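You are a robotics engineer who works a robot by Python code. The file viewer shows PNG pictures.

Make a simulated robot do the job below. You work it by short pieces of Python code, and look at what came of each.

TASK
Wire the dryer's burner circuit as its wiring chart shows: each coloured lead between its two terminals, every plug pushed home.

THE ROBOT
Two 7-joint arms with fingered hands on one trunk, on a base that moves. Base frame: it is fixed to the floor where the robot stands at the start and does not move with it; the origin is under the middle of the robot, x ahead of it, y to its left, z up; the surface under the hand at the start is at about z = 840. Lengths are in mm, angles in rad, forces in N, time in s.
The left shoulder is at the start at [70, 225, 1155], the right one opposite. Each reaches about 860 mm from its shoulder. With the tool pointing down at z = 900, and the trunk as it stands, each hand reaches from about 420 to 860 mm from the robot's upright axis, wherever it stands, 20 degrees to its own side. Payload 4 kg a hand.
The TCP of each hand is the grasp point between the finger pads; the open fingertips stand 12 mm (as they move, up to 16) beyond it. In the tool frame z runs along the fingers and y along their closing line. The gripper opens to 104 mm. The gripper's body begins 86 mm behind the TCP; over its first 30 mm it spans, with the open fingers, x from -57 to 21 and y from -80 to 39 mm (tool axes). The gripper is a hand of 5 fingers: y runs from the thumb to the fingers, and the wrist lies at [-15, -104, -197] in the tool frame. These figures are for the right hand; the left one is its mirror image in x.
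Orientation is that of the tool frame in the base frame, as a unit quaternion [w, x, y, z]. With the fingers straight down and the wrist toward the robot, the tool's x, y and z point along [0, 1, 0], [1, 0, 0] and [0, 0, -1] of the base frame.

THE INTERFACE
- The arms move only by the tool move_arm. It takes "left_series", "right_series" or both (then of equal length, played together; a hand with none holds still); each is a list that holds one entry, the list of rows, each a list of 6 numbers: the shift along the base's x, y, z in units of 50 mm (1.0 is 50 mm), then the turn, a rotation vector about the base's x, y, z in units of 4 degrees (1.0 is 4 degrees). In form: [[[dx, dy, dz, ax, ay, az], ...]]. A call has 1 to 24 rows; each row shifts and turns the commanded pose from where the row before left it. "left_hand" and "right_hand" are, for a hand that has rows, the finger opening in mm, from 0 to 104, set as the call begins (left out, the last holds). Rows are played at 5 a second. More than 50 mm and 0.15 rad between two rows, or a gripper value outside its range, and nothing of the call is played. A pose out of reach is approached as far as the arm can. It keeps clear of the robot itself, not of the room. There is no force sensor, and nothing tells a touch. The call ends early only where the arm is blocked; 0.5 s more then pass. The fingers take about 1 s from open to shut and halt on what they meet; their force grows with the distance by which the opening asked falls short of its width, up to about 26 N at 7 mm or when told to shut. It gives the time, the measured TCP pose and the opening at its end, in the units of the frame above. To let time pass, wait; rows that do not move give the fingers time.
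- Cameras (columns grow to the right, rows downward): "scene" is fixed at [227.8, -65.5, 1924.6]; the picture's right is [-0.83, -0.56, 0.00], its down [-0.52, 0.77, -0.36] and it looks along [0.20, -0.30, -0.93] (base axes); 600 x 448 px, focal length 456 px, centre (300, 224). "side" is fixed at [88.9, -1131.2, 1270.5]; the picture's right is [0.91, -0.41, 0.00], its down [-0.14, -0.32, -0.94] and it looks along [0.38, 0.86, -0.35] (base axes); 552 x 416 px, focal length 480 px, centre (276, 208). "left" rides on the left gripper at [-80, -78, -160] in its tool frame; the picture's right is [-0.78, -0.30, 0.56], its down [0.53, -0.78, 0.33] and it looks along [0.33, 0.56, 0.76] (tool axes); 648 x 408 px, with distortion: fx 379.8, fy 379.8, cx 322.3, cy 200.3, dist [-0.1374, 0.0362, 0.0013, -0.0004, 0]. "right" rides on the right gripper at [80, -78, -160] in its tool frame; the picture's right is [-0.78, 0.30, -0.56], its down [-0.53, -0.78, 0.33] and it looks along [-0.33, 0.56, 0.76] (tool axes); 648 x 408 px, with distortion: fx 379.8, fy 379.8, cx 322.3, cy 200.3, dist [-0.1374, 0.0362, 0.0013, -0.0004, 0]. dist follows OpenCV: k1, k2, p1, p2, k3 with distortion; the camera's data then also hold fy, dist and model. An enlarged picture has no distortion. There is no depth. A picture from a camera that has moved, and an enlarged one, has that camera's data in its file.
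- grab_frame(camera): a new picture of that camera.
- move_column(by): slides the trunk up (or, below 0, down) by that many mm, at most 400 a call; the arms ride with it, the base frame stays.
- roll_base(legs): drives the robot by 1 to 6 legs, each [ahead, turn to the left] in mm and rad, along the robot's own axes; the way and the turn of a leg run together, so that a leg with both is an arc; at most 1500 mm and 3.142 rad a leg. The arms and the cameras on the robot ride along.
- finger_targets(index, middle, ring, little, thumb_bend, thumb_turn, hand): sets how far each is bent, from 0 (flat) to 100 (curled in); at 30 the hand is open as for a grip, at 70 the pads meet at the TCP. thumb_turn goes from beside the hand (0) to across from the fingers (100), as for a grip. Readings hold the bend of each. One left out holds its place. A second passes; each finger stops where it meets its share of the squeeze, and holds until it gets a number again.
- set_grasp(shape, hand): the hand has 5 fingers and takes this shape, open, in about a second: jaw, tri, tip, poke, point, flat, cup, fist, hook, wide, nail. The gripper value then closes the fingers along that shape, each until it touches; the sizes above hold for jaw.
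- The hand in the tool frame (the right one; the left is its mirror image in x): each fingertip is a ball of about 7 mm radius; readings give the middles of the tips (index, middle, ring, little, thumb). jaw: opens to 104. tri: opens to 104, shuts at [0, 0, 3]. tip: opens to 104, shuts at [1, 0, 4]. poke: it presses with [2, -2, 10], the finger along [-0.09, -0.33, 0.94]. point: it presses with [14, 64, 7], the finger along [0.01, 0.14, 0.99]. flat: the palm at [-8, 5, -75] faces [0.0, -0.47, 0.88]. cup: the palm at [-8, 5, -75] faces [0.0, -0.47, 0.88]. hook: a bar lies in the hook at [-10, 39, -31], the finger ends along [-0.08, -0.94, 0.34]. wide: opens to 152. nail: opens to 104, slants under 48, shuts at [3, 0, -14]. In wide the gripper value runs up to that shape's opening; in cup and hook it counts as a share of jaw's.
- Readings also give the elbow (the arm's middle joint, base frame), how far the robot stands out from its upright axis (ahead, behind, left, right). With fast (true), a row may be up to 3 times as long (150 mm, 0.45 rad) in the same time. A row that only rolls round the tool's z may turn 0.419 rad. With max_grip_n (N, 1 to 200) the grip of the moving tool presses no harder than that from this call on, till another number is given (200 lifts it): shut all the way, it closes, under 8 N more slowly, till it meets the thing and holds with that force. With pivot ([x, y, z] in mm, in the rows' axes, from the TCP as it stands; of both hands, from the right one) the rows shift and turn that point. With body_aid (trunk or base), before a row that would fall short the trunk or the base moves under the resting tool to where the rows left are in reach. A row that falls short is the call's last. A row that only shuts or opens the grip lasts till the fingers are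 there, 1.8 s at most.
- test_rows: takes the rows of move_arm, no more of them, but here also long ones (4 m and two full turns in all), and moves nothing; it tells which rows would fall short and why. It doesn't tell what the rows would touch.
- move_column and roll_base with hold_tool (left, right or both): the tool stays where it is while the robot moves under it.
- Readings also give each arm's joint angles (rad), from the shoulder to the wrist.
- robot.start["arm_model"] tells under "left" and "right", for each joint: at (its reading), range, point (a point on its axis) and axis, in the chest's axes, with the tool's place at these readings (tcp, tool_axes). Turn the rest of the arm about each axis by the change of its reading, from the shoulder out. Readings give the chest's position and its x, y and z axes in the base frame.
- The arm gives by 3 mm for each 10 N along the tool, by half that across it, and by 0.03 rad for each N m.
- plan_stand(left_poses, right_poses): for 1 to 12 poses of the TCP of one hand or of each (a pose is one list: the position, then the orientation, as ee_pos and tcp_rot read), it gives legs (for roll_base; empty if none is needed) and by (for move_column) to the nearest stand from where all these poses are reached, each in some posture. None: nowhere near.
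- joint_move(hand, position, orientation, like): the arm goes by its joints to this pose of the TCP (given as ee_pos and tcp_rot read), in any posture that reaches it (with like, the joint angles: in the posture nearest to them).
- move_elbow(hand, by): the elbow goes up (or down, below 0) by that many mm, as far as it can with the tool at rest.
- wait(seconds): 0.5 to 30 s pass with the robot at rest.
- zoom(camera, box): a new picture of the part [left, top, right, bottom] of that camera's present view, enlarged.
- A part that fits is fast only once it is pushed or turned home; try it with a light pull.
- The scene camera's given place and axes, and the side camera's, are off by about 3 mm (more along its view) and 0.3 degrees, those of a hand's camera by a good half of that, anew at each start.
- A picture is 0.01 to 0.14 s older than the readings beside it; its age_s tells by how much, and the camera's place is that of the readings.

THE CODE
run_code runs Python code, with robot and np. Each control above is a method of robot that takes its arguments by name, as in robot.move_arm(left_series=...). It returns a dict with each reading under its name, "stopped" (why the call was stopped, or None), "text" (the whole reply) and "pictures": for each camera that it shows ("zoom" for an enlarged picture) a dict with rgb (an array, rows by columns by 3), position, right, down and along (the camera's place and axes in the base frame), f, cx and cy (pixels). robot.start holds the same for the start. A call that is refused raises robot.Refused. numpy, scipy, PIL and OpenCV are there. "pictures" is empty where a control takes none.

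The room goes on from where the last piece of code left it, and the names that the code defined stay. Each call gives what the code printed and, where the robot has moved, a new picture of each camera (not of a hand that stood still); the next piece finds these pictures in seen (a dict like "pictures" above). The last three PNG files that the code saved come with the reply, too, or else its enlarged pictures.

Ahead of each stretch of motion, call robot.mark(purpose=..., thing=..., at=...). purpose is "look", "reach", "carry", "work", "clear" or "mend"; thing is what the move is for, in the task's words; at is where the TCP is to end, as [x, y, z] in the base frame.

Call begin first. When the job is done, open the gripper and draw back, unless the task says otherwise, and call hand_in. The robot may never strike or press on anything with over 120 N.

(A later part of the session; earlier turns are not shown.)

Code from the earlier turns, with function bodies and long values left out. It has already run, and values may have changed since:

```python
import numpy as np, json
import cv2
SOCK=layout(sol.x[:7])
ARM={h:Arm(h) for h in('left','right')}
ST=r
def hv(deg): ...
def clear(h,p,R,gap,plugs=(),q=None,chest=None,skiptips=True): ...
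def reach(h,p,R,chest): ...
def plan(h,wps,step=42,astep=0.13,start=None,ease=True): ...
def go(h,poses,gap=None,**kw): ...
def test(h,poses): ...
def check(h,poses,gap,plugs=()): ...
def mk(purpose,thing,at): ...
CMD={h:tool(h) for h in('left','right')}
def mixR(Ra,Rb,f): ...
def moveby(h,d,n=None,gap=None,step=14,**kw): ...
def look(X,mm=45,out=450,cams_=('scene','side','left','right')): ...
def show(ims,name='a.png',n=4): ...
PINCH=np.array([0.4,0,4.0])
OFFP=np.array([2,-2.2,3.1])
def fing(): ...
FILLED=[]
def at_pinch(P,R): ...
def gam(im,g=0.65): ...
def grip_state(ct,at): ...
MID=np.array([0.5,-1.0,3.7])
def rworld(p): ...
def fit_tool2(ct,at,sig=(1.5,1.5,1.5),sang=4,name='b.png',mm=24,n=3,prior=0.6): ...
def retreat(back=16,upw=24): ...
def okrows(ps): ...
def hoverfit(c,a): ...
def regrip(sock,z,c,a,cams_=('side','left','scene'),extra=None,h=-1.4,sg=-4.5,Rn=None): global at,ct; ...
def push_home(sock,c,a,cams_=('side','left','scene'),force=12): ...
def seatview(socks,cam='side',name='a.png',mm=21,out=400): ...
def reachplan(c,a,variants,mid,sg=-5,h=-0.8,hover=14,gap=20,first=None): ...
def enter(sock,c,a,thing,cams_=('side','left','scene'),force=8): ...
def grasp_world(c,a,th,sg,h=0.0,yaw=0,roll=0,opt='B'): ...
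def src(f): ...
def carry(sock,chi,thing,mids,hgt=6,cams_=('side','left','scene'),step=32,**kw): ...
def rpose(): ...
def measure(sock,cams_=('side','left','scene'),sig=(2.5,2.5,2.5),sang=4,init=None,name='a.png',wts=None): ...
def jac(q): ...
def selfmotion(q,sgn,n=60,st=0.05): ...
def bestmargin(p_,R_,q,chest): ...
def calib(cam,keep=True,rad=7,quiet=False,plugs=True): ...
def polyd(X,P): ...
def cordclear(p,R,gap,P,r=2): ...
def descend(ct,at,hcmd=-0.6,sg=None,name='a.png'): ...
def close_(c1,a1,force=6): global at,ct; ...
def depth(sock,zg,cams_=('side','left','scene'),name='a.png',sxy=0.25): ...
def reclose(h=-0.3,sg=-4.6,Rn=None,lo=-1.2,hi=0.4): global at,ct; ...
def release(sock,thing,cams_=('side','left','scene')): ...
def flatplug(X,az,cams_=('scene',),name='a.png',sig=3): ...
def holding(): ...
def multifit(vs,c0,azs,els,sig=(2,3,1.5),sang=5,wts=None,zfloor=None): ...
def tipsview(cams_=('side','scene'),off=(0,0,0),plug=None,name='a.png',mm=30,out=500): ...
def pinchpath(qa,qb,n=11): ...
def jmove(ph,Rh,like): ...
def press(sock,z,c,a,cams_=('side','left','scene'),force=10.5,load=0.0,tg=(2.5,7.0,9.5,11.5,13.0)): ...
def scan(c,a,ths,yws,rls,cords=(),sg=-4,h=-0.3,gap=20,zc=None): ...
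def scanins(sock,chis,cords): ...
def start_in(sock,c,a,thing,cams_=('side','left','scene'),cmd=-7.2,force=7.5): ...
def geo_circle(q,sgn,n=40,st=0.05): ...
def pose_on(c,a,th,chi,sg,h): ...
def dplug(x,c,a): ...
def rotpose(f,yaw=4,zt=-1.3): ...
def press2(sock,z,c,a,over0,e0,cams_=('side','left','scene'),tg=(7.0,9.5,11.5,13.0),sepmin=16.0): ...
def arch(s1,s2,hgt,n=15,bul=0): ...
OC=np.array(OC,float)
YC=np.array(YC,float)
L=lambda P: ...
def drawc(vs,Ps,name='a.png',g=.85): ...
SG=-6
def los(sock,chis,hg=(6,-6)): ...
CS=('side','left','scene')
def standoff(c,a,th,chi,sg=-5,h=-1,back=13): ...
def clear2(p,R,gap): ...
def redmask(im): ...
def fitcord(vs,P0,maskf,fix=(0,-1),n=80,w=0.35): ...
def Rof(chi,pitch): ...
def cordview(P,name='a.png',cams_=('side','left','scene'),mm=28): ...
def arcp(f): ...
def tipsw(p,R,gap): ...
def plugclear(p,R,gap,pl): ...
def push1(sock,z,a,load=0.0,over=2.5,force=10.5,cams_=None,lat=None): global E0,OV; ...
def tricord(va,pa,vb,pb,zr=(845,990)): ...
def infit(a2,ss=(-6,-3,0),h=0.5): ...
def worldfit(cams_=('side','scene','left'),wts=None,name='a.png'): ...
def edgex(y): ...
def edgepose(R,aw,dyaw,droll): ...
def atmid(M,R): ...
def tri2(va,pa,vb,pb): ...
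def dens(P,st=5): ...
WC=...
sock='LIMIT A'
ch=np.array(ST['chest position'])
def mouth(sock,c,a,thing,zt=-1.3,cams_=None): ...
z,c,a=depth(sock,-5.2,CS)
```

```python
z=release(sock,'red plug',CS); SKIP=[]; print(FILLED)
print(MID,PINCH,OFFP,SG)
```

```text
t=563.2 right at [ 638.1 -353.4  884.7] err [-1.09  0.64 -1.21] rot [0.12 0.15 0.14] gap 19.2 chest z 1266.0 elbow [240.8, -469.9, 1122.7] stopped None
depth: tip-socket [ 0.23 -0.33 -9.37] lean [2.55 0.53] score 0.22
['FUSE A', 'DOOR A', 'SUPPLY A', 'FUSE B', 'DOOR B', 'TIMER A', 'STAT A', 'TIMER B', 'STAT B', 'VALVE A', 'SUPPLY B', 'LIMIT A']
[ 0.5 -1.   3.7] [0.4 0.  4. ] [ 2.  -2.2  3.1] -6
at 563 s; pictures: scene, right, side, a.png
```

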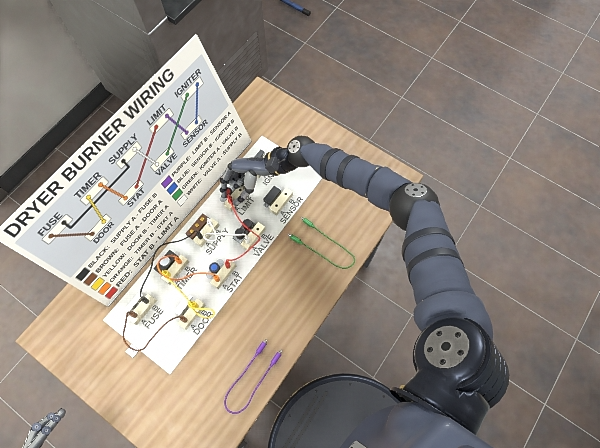

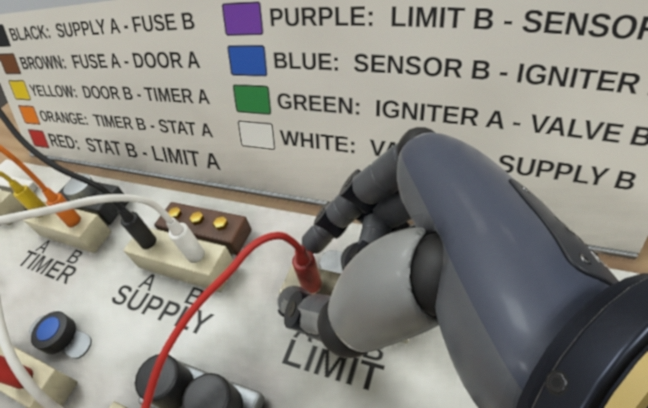

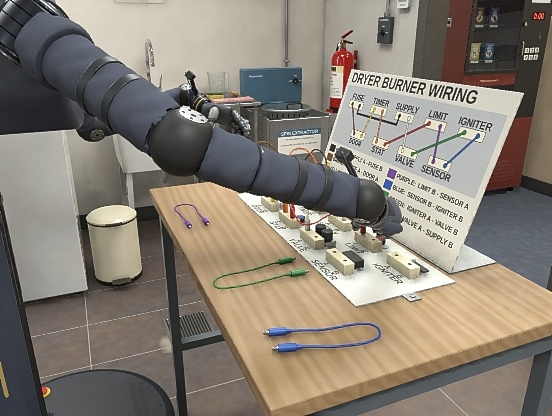

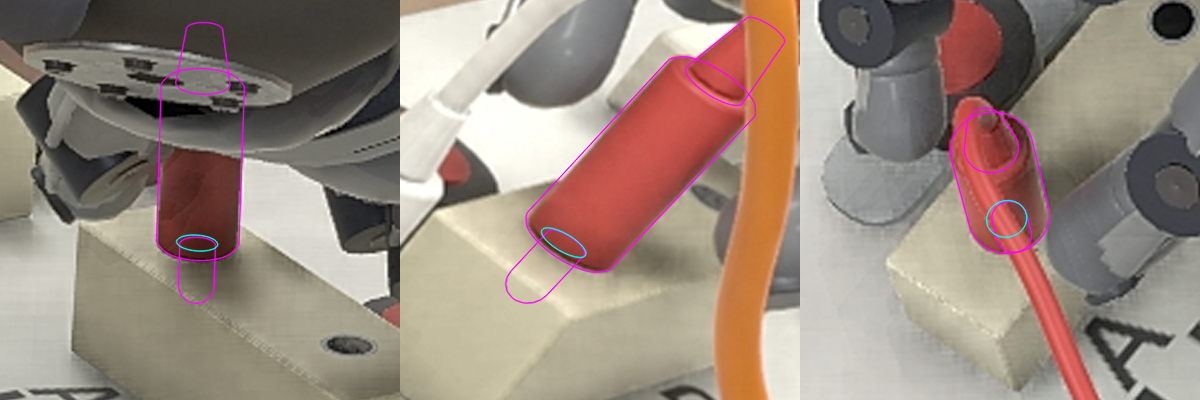

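```python
vS=look(np.array([560,-310,880.]),135,900,('scene',))[0]; calib('left'); vL=look(np.array([570,-290,900.]),130,900,('left',))[0]; vD=look(np.array([540,-290,880.]),125,900,('side',))[0]
show([gam(vS['rgb'],.8),gam(vL['rgb'],.8)],'a.png')
vT=look(np.array([420,-290,840.]),330,1000,('scene',))[0]
show([gam(vT['rgb'],.9),cv2.resize(gam(vD['rgb'],.8),(900,900))[:,:] if False else np.pad(gam(vD['rgb'],.8),((0,100),(0,0),(0,0)))],'b.png')
cP1,aP1=flatplug(np.array([366,-103,842.75]),-90,('scene','side'),name=None)
cP2,aP2=flatplug(np.array([324,-103,842.75]),-90,('scene','side'),name=None)
cG1,aG1=flatplug(np.array([450.6,-365.9,842.75]),1,('scene','side'),name=None)
cG2,aG2=flatplug(np.array([449.4,-420.6,842.75]),-5,('scene','side'),name=None)
```

```text
calib left [ 0.03 -0.19  0.24  0.05 -0.04  0.03] {'SENSOR A': 0.1, 'SENSOR B': 0.1, 'FUSE A*': 0.2, 'DOOR A*': 0.1, 'SUPPLY A*': 0.2, 'FUSE B*': 0.3, 'TIMER A*': 1.0, 'STAT A*': 0.2, 'TIMER B*': 0.6}
plug [ 365.63 -103.53  842.75] az -90.0 el -0.0 0.31
plug [ 323.77 -103.15  842.75] az -89.9 el -0.0 0.3
plug [ 450.7  -365.94  842.75] az 0.7 el 0.0 0.25
plug [ 449.41 -420.58  842.75] az -4.9 el 0.0 0.27
at 563 s; pictures: a.png, b.png
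```

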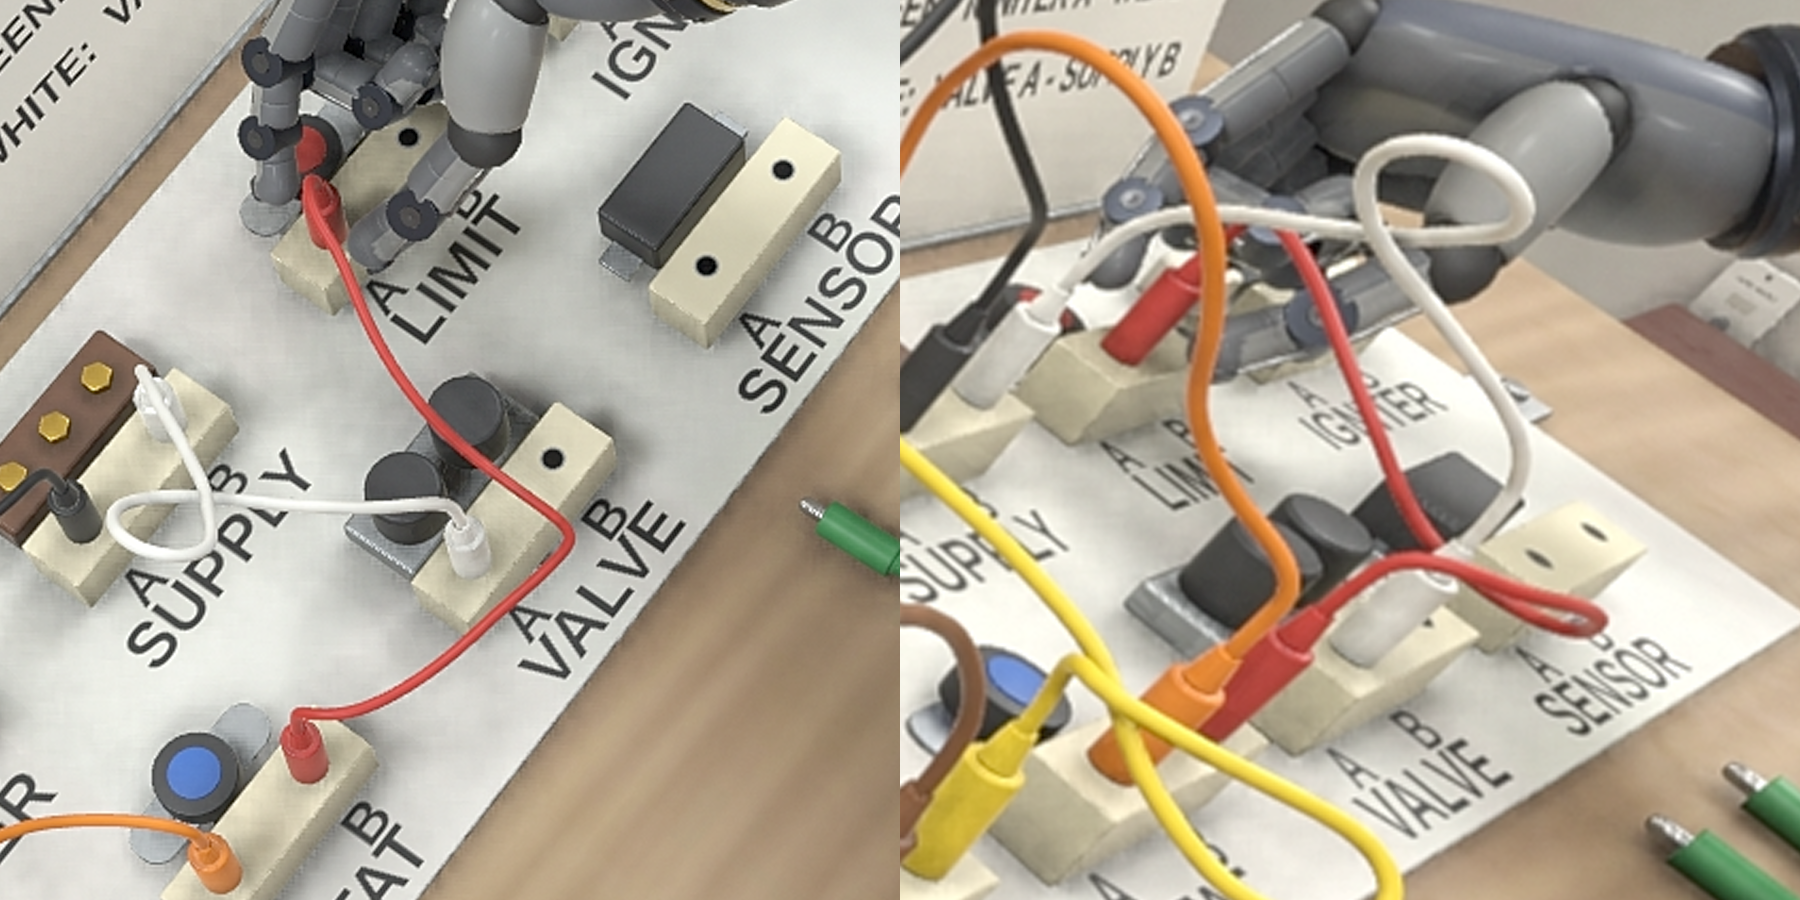

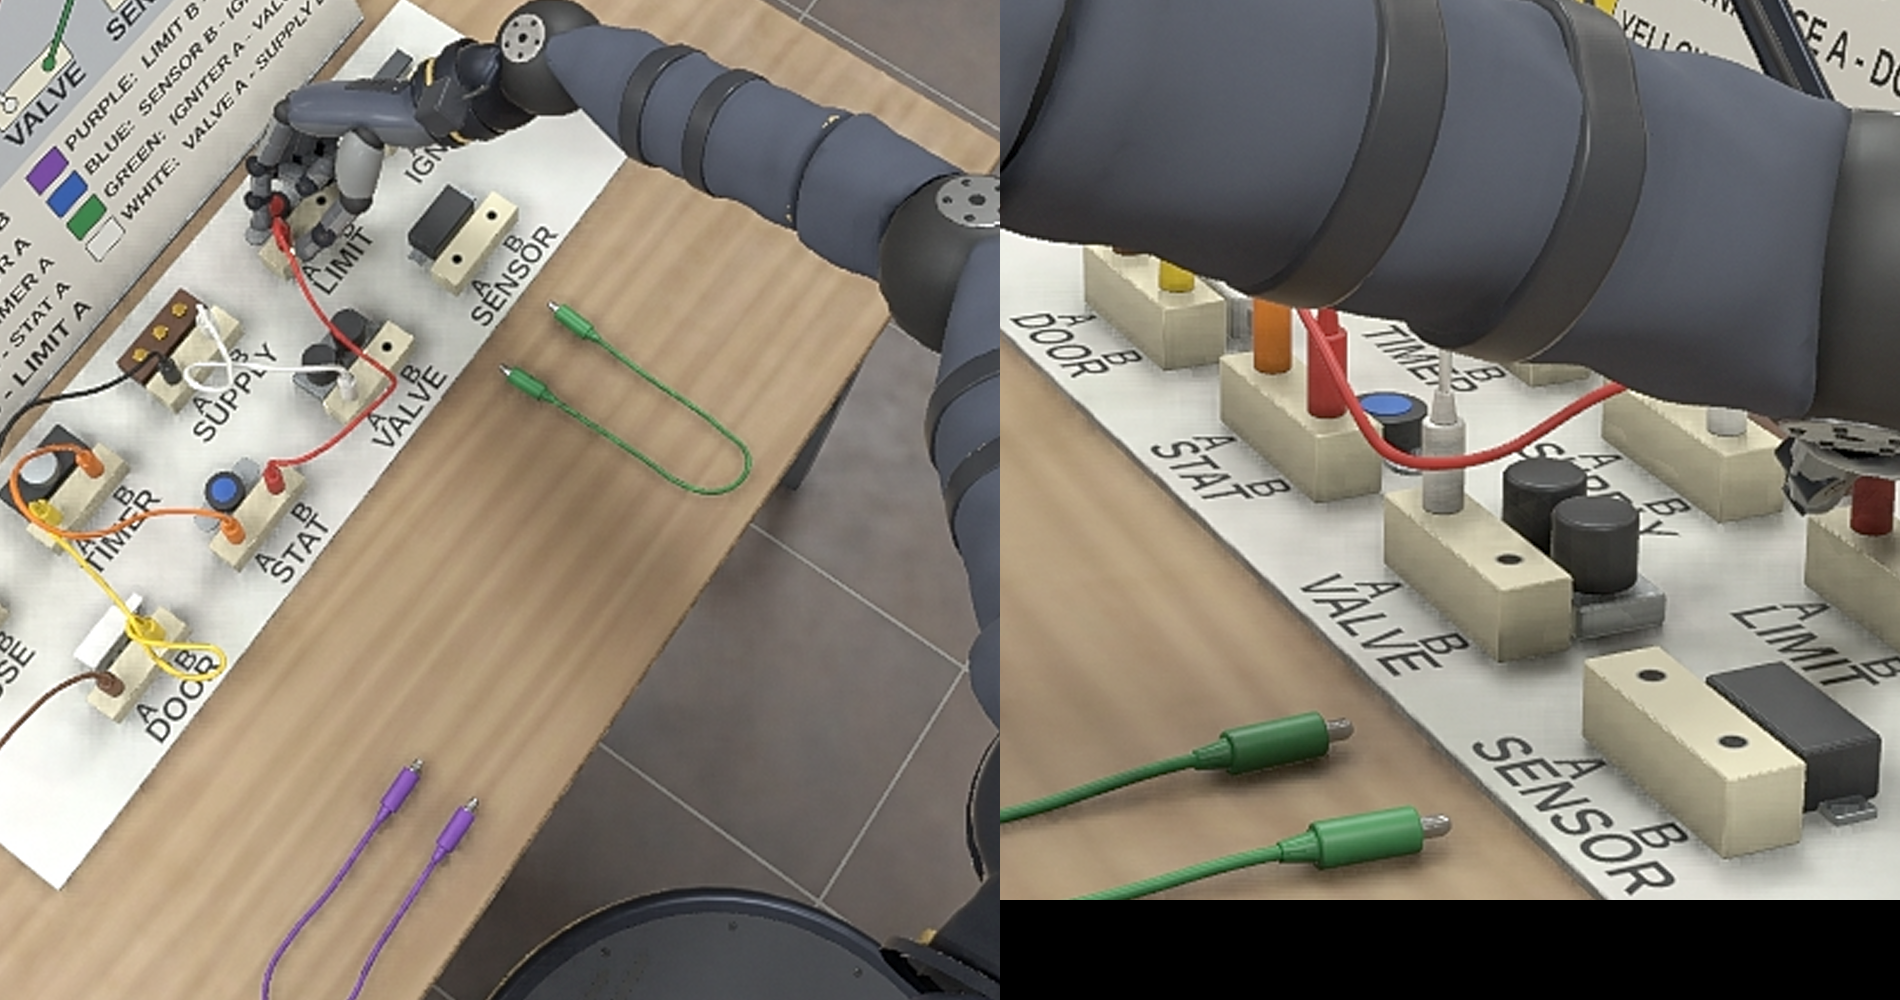

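```python
pa=[(316,186),(340,255),(370,330),(420,400),(470,455),(525,495),(565,530),(548,570),(490,622),(420,680),(360,708),(305,714)]
pb=[(335,235),(370,222),(410,280),(460,400),(505,500),(545,555),(600,600),(670,628),(702,620),(660,600),(580,570),(510,562),(455,585),(425,612)]
T=tricord(vS,pa,vL,pb,zr=(875,935)); print(T.round(0))
print(np.round(YC[::6])); print(np.round(OC[::6]))
```

```text
[[ 632. -347.  913.    0.]
 [ 613. -333.  913.    1.]
 [ 593. -321.  907.    1.]
 [ 571. -314.  897.    1.]
 [ 551. -310.  888.    1.]
 [ 530. -309.  890.    1.]
 [ 514. -307.  888.    0.]
 [ 508. -291.  900.    1.]
 [ 512. -269.  902.    0.]
 [ 516. -242.  910.    1.]
 [ 522. -224.  921.    1.]
 [ 535. -215.  916.    1.]]
[[543. -93. 897.]
 [545. -97. 920.]]
[[ 542. -171.  897.]
 [ 644. -155.  897.]]
at 563 s; pictures: none, as the robot has not moved
```

```python
RD=dens([SOCK['LIMIT A']+[0,0,36],(632,-347,913),(613,-333,913),(593,-321,907),(571,-314,897),(551,-310,890),(530,-309,888),(514,-305,889),(509,-291,896),(512,-269,902),(516,-242,912),(523,-224,919),(535,-215,916),SOCK['STAT B']+[0,0,36]])
vS=look(np.array([560,-110,890.]),110,800,('scene',))[0]; vL=look(np.array([550,-110,900.]),120,800,('left',))[0]
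show([gam(vS['rgb'],.8),gam(vL['rgb'],.8)],'a.png')
```

```text
at 563 s; pictures: a.png
```

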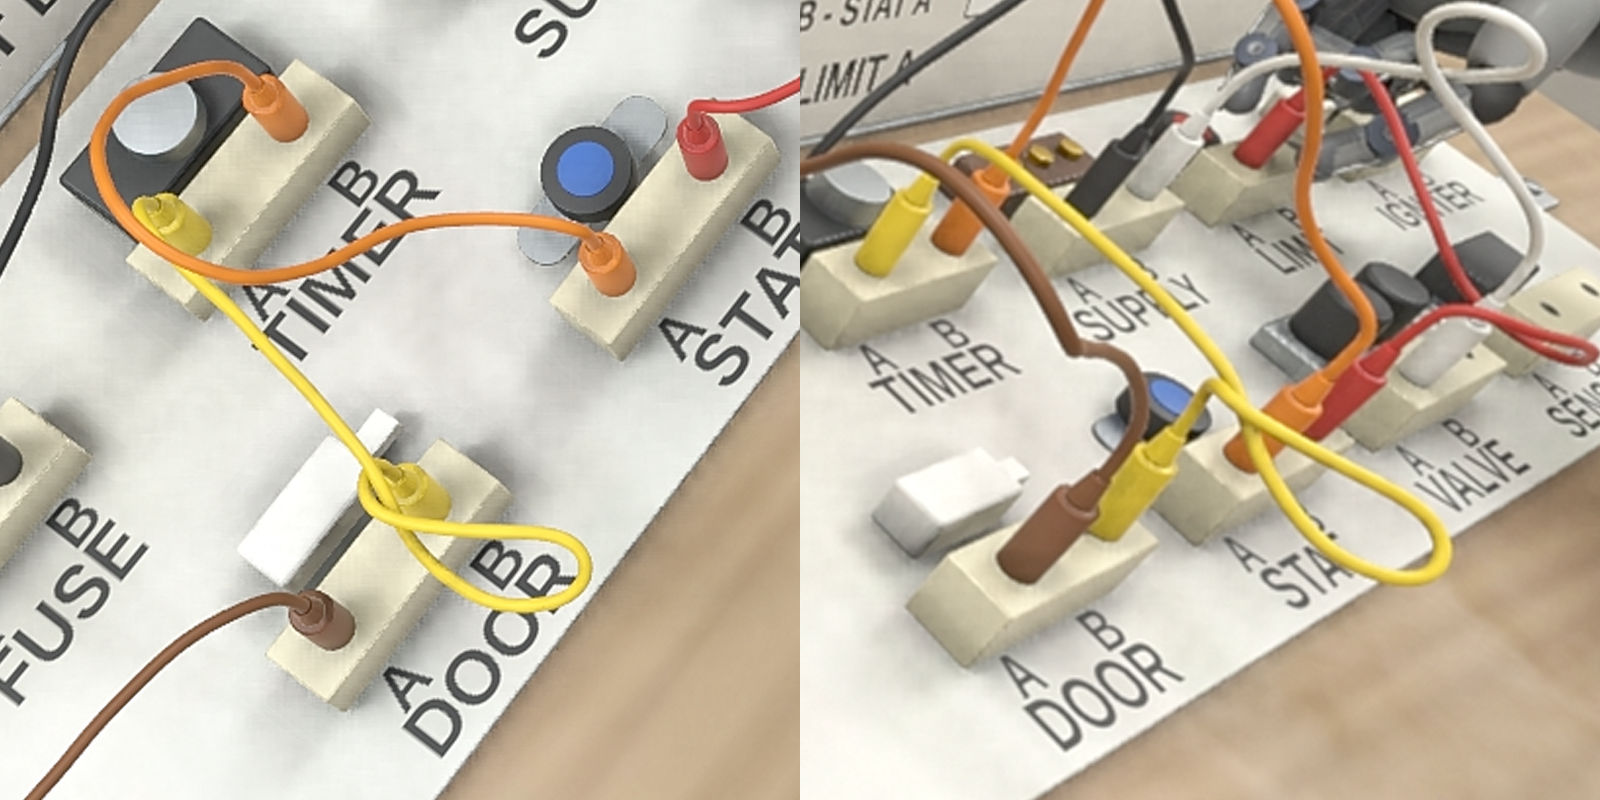

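```python
pa=[(366,495),(400,522),(480,529),(555,534),(584,565),(560,600),(500,603),(435,568),(385,490),(320,400),(230,305)]
pb=[(400,392),(415,385),(450,418),(520,455),(600,500),(642,545),(600,578),(520,545),(470,470),(430,380),(370,295),(290,220),(210,160)]
T=tricord(vS,pa,vL,pb,zr=(890,940)); print(T.round(0))
YC=dens(T[:,:3]); 
pa=[(590,235),(500,218),(400,228),(310,265),(230,278),(150,245),(100,165),(130,92),(220,68)]
pb=[(530,380),(565,325),(530,255),(505,190),(510,100),(495,30),(470,0)]
T=tricord(vS,pa[:4],vL,pb,zr=(900,990)); print(T.round(0))
OC2=dens(np.vstack([SOCK['STAT A']+[0,0,36],T[:,:3]]))
```

```text
[[ 542.  -85.  921.    1.]
 [ 531.  -84.  918.    0.]
 [ 513.  -94.  918.    1.]
 [ 503. -105.  894.    1.]
 [ 487. -102.  912.    0.]
 [ 487.  -92.  910.    0.]
 [ 495.  -82.  927.    1.]
 [ 518.  -80.  911.    0.]
 [ 540.  -88.  918.    1.]
 [ 567.  -97.  923.    0.]
 [ 602. -103.  922.    1.]]
[[ 540. -171.  910.    1.]
 [ 557. -160.  928.    0.]
 [ 571. -142.  944.    1.]
 [ 576. -120.  966.    1.]]
at 563 s; pictures: none, as the robot has not moved
```

```python
YC=dens([(542,-85,921),(531,-84,918),(513,-94,915),(498,-103,910),(487,-102,910),(486,-92,910),(497,-82,911),(518,-80,913),(540,-88,918),(567,-97,923),(602,-103,922),(640,-113,915)])
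GP=[(cG1,aG1),(cG2,aG2)]
def edgescan(ys,azs,th=52,roll=10,cords=(),pls=(),gap=14):
    for y in ys:
        for az in azs:
            a_=hv(az); M=np.array([edgex(y)+2,y,846.5]); c_=M+a_*5.5
            p,R=grasp_world(c_,a_,th,-5.5,h=0,roll=roll); b=reach('right',p,R,ch); cl=clear('right',p-OFFP,R,gap,FILLED)
            print(y,az,None if b is None else round(b[0],2),'tab',cl['table'],'blk',cl['blocks'],'plg',cl['plugs'],[cordclear(p-OFFP,R,gap,P) for P in cords],[plugclear(p-OFFP,R,gap,q) for q in pls])
edgescan((-170,-200,-250,-340,-365),(-90,-62,-40),cords=(YC,RD),pls=GP[:1])
print('pick'); scan(cP1,aP1,(48,55),(0,20,35),(0,),(),sg=-5,h=1.3,gap=18)
```

```text
-170 -90 0.33 tab (10.1, 1) blk (-8.2, 1) plg (2.3, 8) [(-9.6, 15), (30.4, 14)] [(182.6, 3)]
-170 -62 0.53 tab (10.1, 1) blk (5.5, 1) plg (10.4, 11) [(-9.0, 15), (38.0, 14)] [(176.7, 3)]
-170 -40 0.49 tab (10.1, 1) blk (17.5, 1) plg (18.0, 14) [(9.4, 15), (40.2, 13)] [(165.0, 5)]
-200 -90 0.38 tab (10.1, 1) blk (-8.5, 1) plg (-9.7, 2) [(13.2, 15), (6.3, 14)] [(152.8, 3)]
-200 -62 0.51 tab (10.1, 1) blk (2.6, 1) plg (5.3, 8) [(20.3, 15), (12.5, 14)] [(146.9, 3)]
-200 -40 0.49 tab (10.1, 1) blk (13.3, 1) plg (14.6, 11) [(34.3, 15), (18.7, 13)] [(135.8, 5)]
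-250 -90 0.47 tab (10.1, 1) blk (-6.1, 1) plg (-5.3, 2) [(59.3, 15), (-10.6, 11)] [(103.3, 3)]
-250 -62 0.49 tab (10.1, 1) blk (2.5, 1) plg (8.1, 2) [(70.0, 15), (-7.8, 14)] [(97.4, 3)]
-250 -40 0.5 tab (10.1, 1) blk (13.1, 1) plg (17.7, 8) [(82.1, 15), (-8.9, 14)] [(86.6, 4)]
-340 -90 0.59 tab (10.1, 1) blk (-8.8, 1) plg (-0.3, 2) [(83.2, 22), (-6.0, 15)] [(16.9, 3)]
-340 -62 0.51 tab (10.1, 1) blk (2.3, 1) plg (9.4, 2) [(159.8, 15), (-7.6, 8)] [(10.9, 3)]
-340 -40 0.58 tab (10.1, 1) blk (13.0, 1) plg (21.5, 8) [(170.8, 15), (-3.4, 8)] [(3.4, 4)]
-365 -90 0.59 tab (10.1, 1) blk (-8.4, 1) plg (13.5, 2) [(99.3, 22), (-1.1, 2)] [(-1.9, 3)]
-365 -62 0.54 tab (10.1, 1) blk (2.3, 1) plg (25.6, 2) [(184.8, 15), (2.8, 2)] [(-1.8, 3)]
-365 -40 0.62 tab (10.1, 1) blk (12.9, 1) plg (34.9, 2) [(195.6, 15), (15.3, 8)] [(3.9, 3)]
pick
48 0 0 (0.29, -1.6) tab (1.8, 1) blk (99.0, 0) plg (122.0, 2) []
48 20 0 (0.27, -1.7) tab (1.8, 1) blk (99.0, 0) plg (132.5, 8) []
48 35 0 (0.36, -1.5) tab (1.8, 1) blk (99.0, 0) plg (137.4, 14) []
55 0 0 (0.33, -1.6) tab (3.3, 1) blk (99.0, 0) plg (121.8, 2) []
55 20 0 (0.3, -1.7) tab (3.3, 1) blk (99.0, 0) plg (130.6, 11) []
55 35 0 (0.31, -1.5) tab (3.3, 1) blk (99.0, 0) plg (132.7, 14) []
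at 563 s; pictures: none, as the robot has not moved
```

```python
p1,R1=grasp_world(cP1,aP1,53,-5,h=1.3,yaw=10)
p0,R0=CMD['right']; P0=p0+R0@PINCH; P1=p1+R1@PINCH
ph=p1+[0,0,15]
wps=[at_pinch(P0+[0,-16,12],R0)+(14,),at_pinch(P0+[-14,-45,45],mixR(R0,R1,0.08))+(26,),at_pinch([540,-385,965],mixR(R0,R1,0.35)),at_pinch([440,-270,945],mixR(R0,R1,0.7)),at_pinch(P1+[8,-18,48],mixR(R0,R1,0.97)),(ph,R1,16)]
ps=plan('right',wps,step=40,astep=0.125)
def cords(ps,Ps,gap=20): return [min((cordclear(p-OFFP,R,gap,P)[0],i) for i,(p,R) in enumerate(ps)) for P in Ps]
print(check('right',ps,20,FILLED)); print(cords(ps,(RD,WC,YC,OC2))); print(okrows(ps)); print(test('right',ps)[:500])
```

```text
(20, 0.03, {'table': (21.1, 1, 19), 'chart': (48.5, 8, 0), 'blocks': (15.4, 13, 0), 'plugs': (3.3, 0, 0)})
[(9.7, 0), (46.4, 9), (56.3, 14), (87.4, 12)]
True
every row is in reach
right fingertips at the last pose, as now bent (base frame): [[386.0, -98.0, 862.0], [360.0, -76.0, 912.0], [359.0, -86.0, 926.0], [358.0, -92.0, 938.0], [350.0, -104.0, 863.0]]
at 563 s; pictures: scene, side
```

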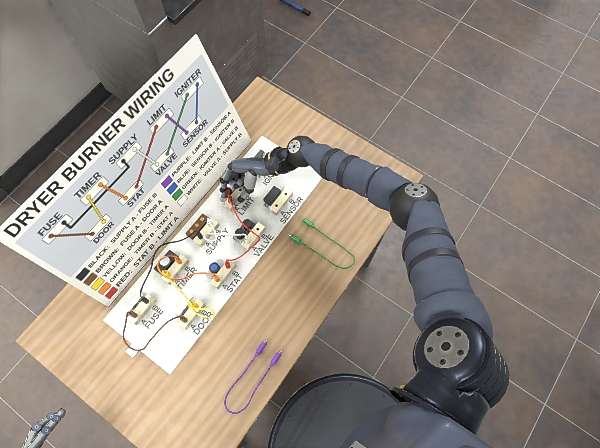

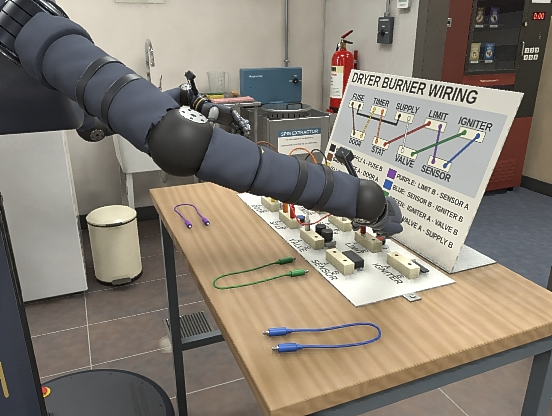

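```python
def qpath(ps):
    q=np.array(ST['right_joint angles']); ch_=np.array(ST['chest position']); out=[]
    for p,R in ps:
        q,e,ea=ARM['right'].ik(p-ch_,R,q,25,0.05); out.append(q.copy())
    return np.array(out)
print(ARM['right'].lo.round(2),ARM['right'].hi.round(2))
def mkpath(yaw,th):
    p1,R1=grasp_world(cP1,aP1,th,-5,h=1.3,yaw=yaw); P1=p1+R1@PINCH; ph=p1+[0,0,15]
    wps=[at_pinch(P0+[0,-16,12],R0)+(14,),at_pinch(P0+[-14,-45,45],mixR(R0,R1,0.08))+(26,),at_pinch([540,-385,965],mixR(R0,R1,0.35)),at_pinch([440,-270,945],mixR(R0,R1,0.7)),at_pinch(P1+[8,-18,48],mixR(R0,R1,0.97)),(ph,R1,16)]
    return plan('right',wps,step=40,astep=0.125),p1,R1
for yaw,th in((10,53),(25,53),(25,60),(35,56),(0,60)):
    ps,p1,R1=mkpath(yaw,th); Q=qpath(ps); print(yaw,th,Q[-1].round(2),np.minimum(Q-ARM['right'].lo,ARM['right'].hi-Q).min(0).round(2))
```

```text
[-1.15 -0.4  -2.57  0.03 -2.86 -2.01 -3.  ] [2.97 2.57 2.57 2.51 2.86 2.01 3.  ]
10 53 [ 0.09  0.2  -1.04  2.06 -0.72 -1.82  0.42] [1.25 0.61 1.16 0.14 0.49 0.03 1.97]
25 53 [ 0.37  0.44 -1.35  2.17 -0.43 -1.81  0.58] [1.52 0.84 1.16 0.11 0.49 0.14 2.13]
25 60 [ 0.44  0.51 -1.37  2.22 -0.28 -1.75  0.7 ] [1.59 0.91 1.18 0.11 0.49 0.23 2.12]
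35 56 [ 0.35  0.55 -1.32  2.25 -0.36 -1.62  0.51] [1.5  0.95 1.23 0.09 0.49 0.35 2.25]
0 60 [ 1.23  0.23 -2.07  2.06  0.57 -1.95  1.82] [1.71 0.63 0.49 0.16 0.49 0.03 1.19]
at 563 s; pictures: none, as the robot has not moved
```

```python
ps,p1,R1=mkpath(25,57)
print(check('right',ps,20,FILLED)); print(cords(ps,(RD,WC,YC,OC2)))
if okrows(ps):
    mk('clear','red plug',ps[4][0]); go('right',ps[:5])
    v=look(np.array([620,-360,900.]),90,500,('scene','side','left')); show([gam(q['rgb'],.8) for q in v],'a.png')
```

```text
(19, 0.11, {'table': (21.9, 1, 18), 'chart': (48.6, 8, 0), 'blocks': (15.7, 13, 0), 'plugs': (3.3, 0, 0)})
[(9.6, 0), (49.3, 8), (62.4, 13), (93.6, 11)]
t=564.8 right at [ 591.7 -395.   946.6] err [-1.45 -0.78  1.31] rot [-0.12  0.24  0.22] gap 19.2 chest z 1266.0 elbow [184.8, -523.0, 1186.1] stopped None
at 565 s; pictures: scene, right, side, a.png
```

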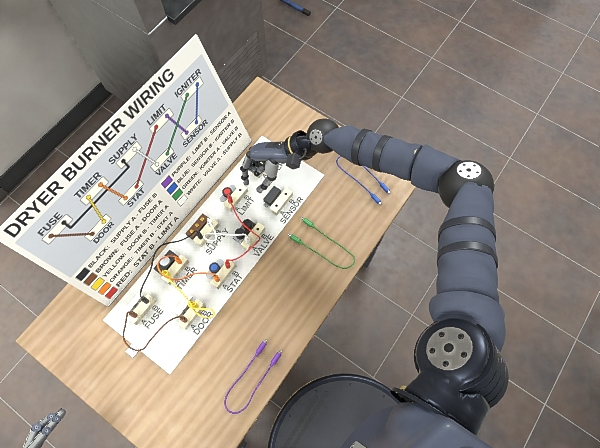

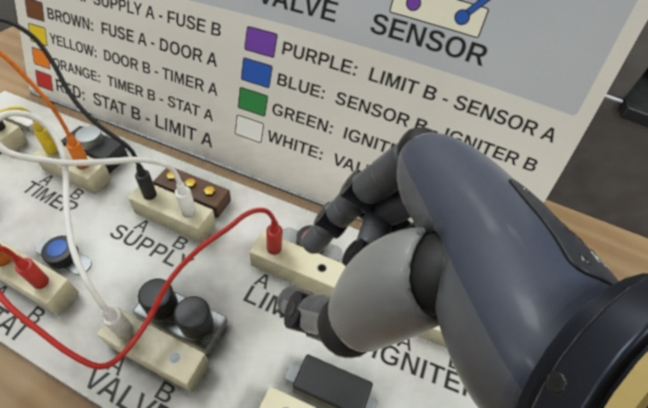

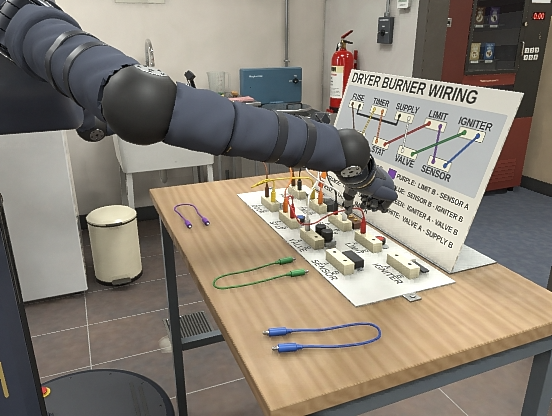

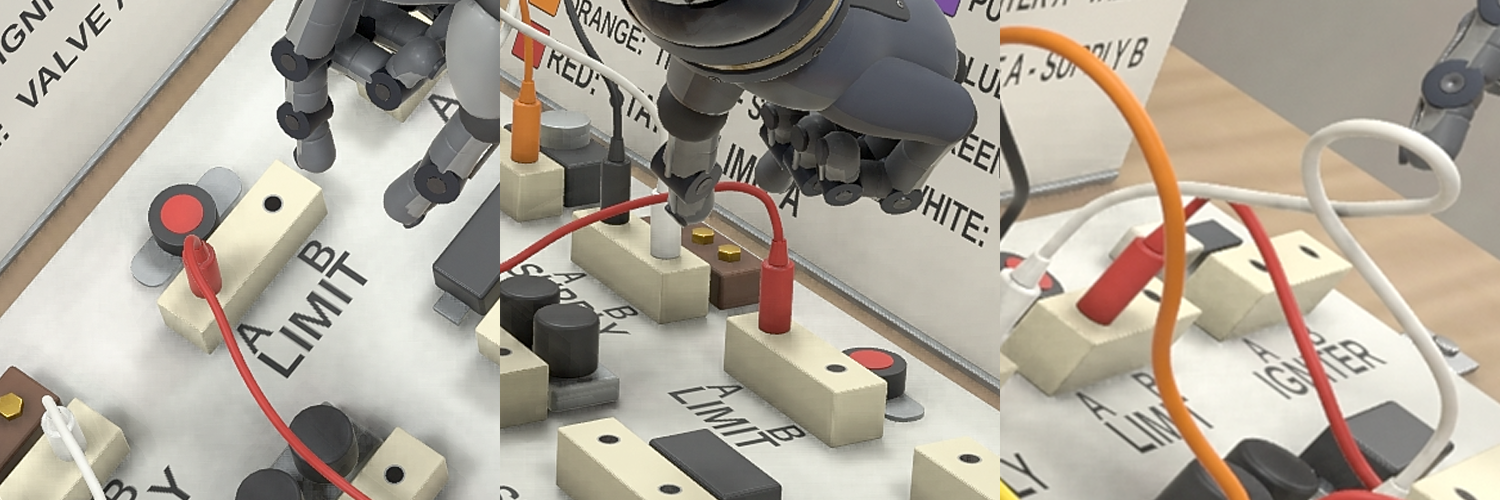

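```python
mk('reach','purple lead, first plug',p1); go('right',ps[5:]); fing()
ct,at=hoverfit(cP1,aP1); print(np.round(ST['right_joint angles'],2))
```

```text
t=568.1 right at [367.5 -98.6 867.4] err [-0.36  0.26  1.87] rot [-0.21  0.31 -0.22] gap 19.2 chest z 1263.0 elbow [276.9, -365.5, 1046.5] stopped None
  tips [-0.4, 17.9, 4.4] [0.7, -18.0, 3.0] gap 19.2 pinchCMD [ 368.64 -100.53  861.95]
{'s': -5.0, 'h': 17.0, 'lat': -3.3, 'sep': 35.9, 'th': 57.4, 'skew': -25.2} 0.26 offset [-0.73 -0.   -0.44]
[ 0.78  0.49 -1.71  2.21 -0.1  -1.87  0.99]
at 568 s; pictures: scene, right, side, b.png
```

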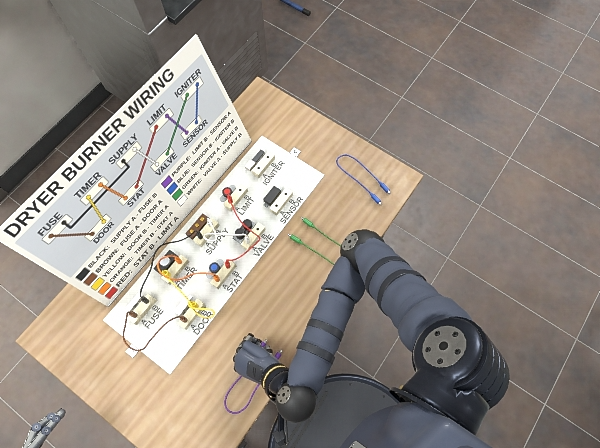

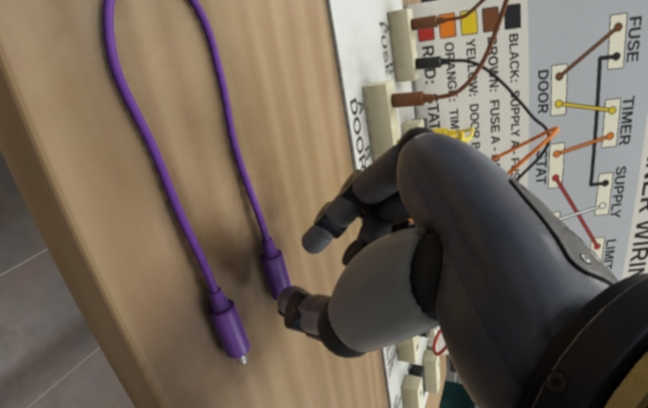

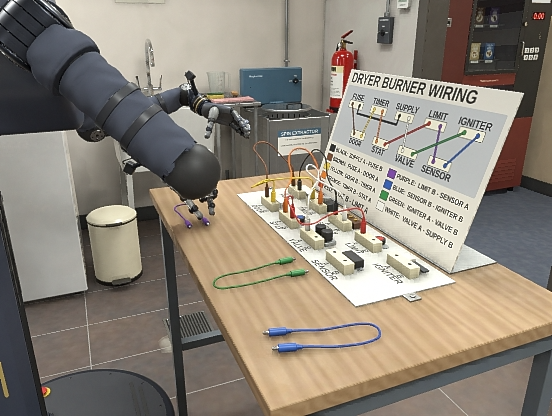

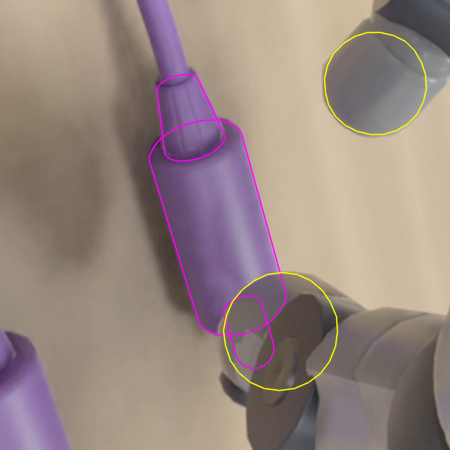

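```python
c1,a1,g=descend(ct,at,hcmd=1.7,sg=-4.0); fing()
```

```text
t=568.9 right at [367.3 -98.7 852. ] err [0.16 1.15 1.54] rot [ 0.02 -0.   -0.27] gap 19.5 chest z 1263.1 elbow [271.6, -362.8, 1045.3] stopped None
down {'s': -3.8, 'h': 2.6, 'lat': -2.5, 'sep': 35.4, 'th': 57.8, 'skew': -26.9} 0.26
  tips [0.2, 17.4, 4.0] [0.7, -18.0, 3.0] gap 19.5 pinchCMD [ 367.92 -101.52  846.89]
at 569 s; pictures: scene, right, side, a.png
```

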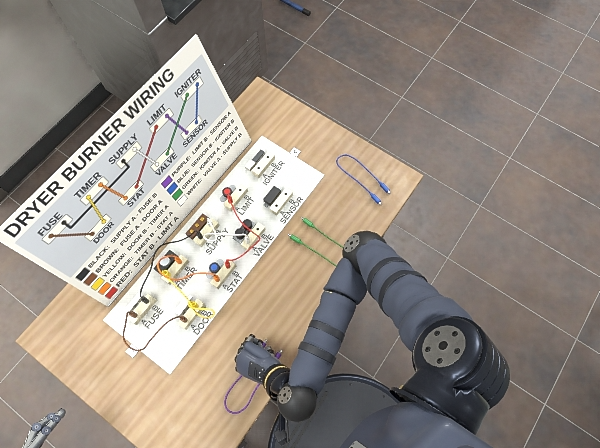

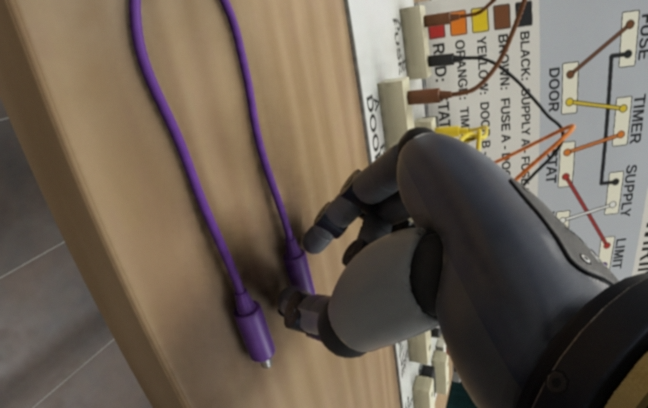

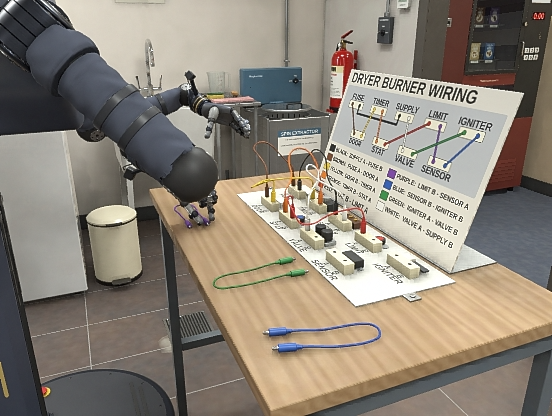

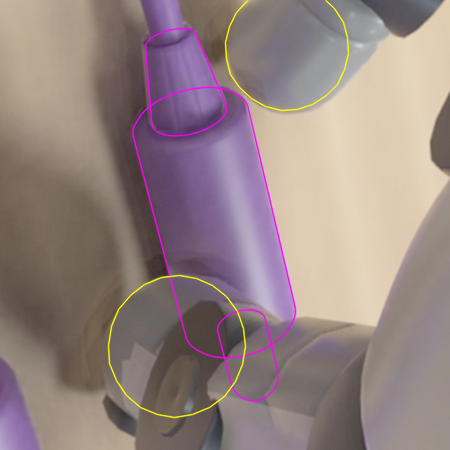

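```python
tipsview(('side',),plug=(cP1,aP1),mm=28,out=700)
p,R=CMD['right']; f=np.array(ST['right_fingertips'])[[0,4]]; print(p-OFFP+f@R.T)
```

```text
[[ 381.76  -92.12  843.9 ]
 [ 349.26 -106.2   844.46]]
at 569 s; pictures: a.png
```

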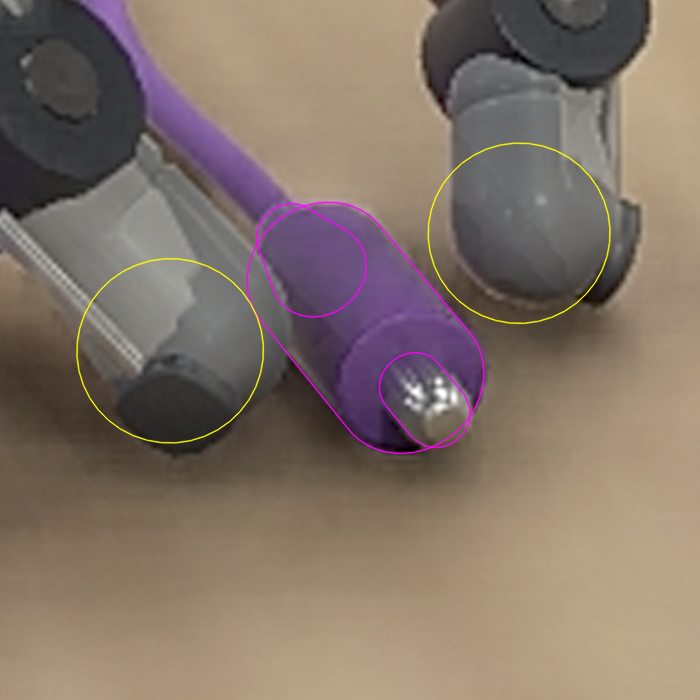

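```python
moveby('right',[0,0,-0.9],1)
c1b=c1+CMD['right'][1].T@np.array([0,0,0.9])
g=close_(c1b,a1,4.5)
```

```text
t=569.4 right at [367.3 -98.9 852.5] err [0.16 0.95 2.94] rot [-0.13 -0.08 -0.43] gap 19.6 chest z 1264.3 elbow [275.6, -361.4, 1043.8] stopped None
t=570.3 right at [368.5 -97.9 853.4] err [1.36 1.95 3.84] rot [ 0.15 -0.52 -0.38] gap 0.0 chest z 1264.1 elbow [275.6, -361.4, 1043.8] stopped None
  tips [-0.2, 12.9, 6.0] [-0.3, -9.7, 4.0] gap 0.0 pinchCMD [ 367.92 -101.52  845.99]
closed {'s': -1.7, 'h': 1.1, 'lat': -2.3, 'sep': 22.7, 'th': 54.0, 'skew': -12.6} 0.22
at 571 s; pictures: scene, right, side, b.png
```

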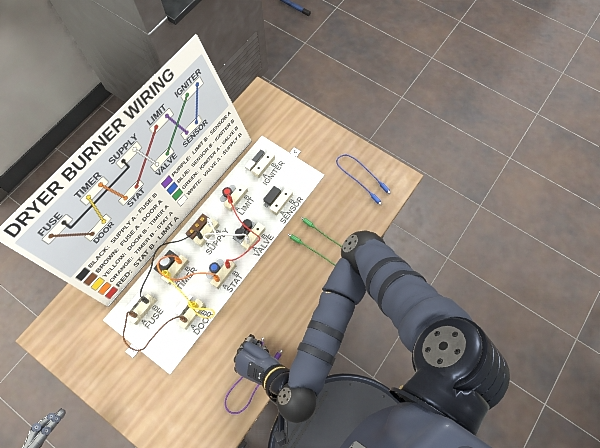

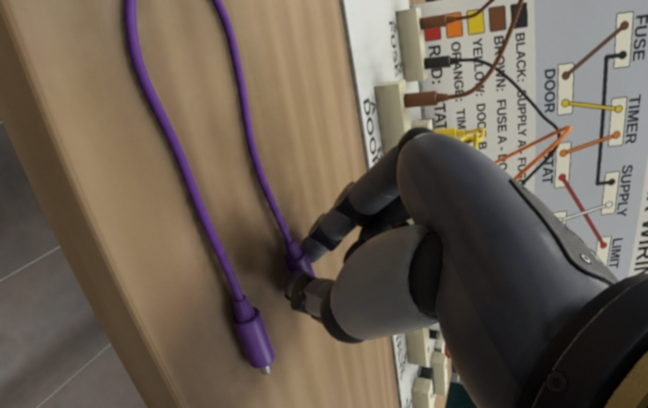

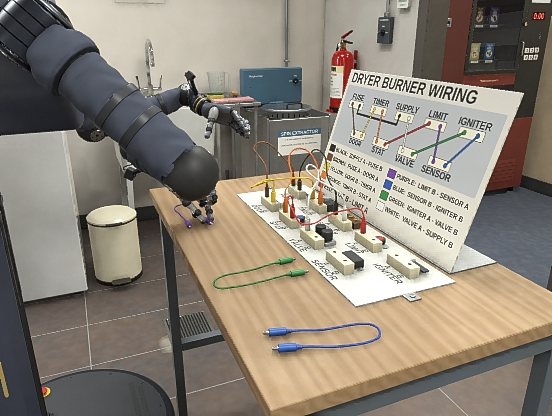

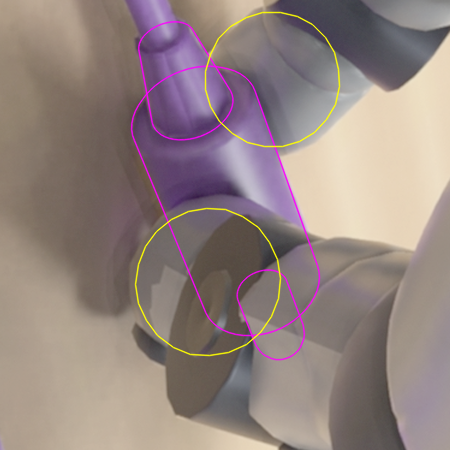

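```python
p,R=CMD['right']; 
mk('carry','purple plug to the plate edge',[497,-198,852])
go('right',[(p+[0,0,4],R),(p+[1,-1,9],R),(p+[4,-4,14],R)]); fing()
ct,at,s_=fit_tool2(ct,at,(1.5,1.5,1.5),5,'b.png',mm=22); print(grip_state(ct,at),round(s_,2))
c,a=worldfit(('side','scene'),wts=[1,0.4])
```

```text
t=571.7 right at [ 368.3 -103.3  861.1] err [-2.84  0.55 -2.46] rot [-0.09  0.23 -0.28] gap 0.0 chest z 1262.2 elbow [277.6, -367.6, 1051.2] stopped None
  tips [1.3, 9.7, 6.7] [-0.3, -9.7, 4.0] gap 0.0 pinchCMD [ 371.92 -105.52  859.99]
{'s': -2.7, 'h': 1.5, 'lat': -2.0, 'sep': 19.7, 'th': 54.1, 'skew': -6.6} 0.23
world [ 370.55 -108.74  851.05] az -75.2 el -0.1 d [ 1.36 -1.76 -3.35] 0.15
at 572 s; pictures: scene, right, side, b.png, a.png
```

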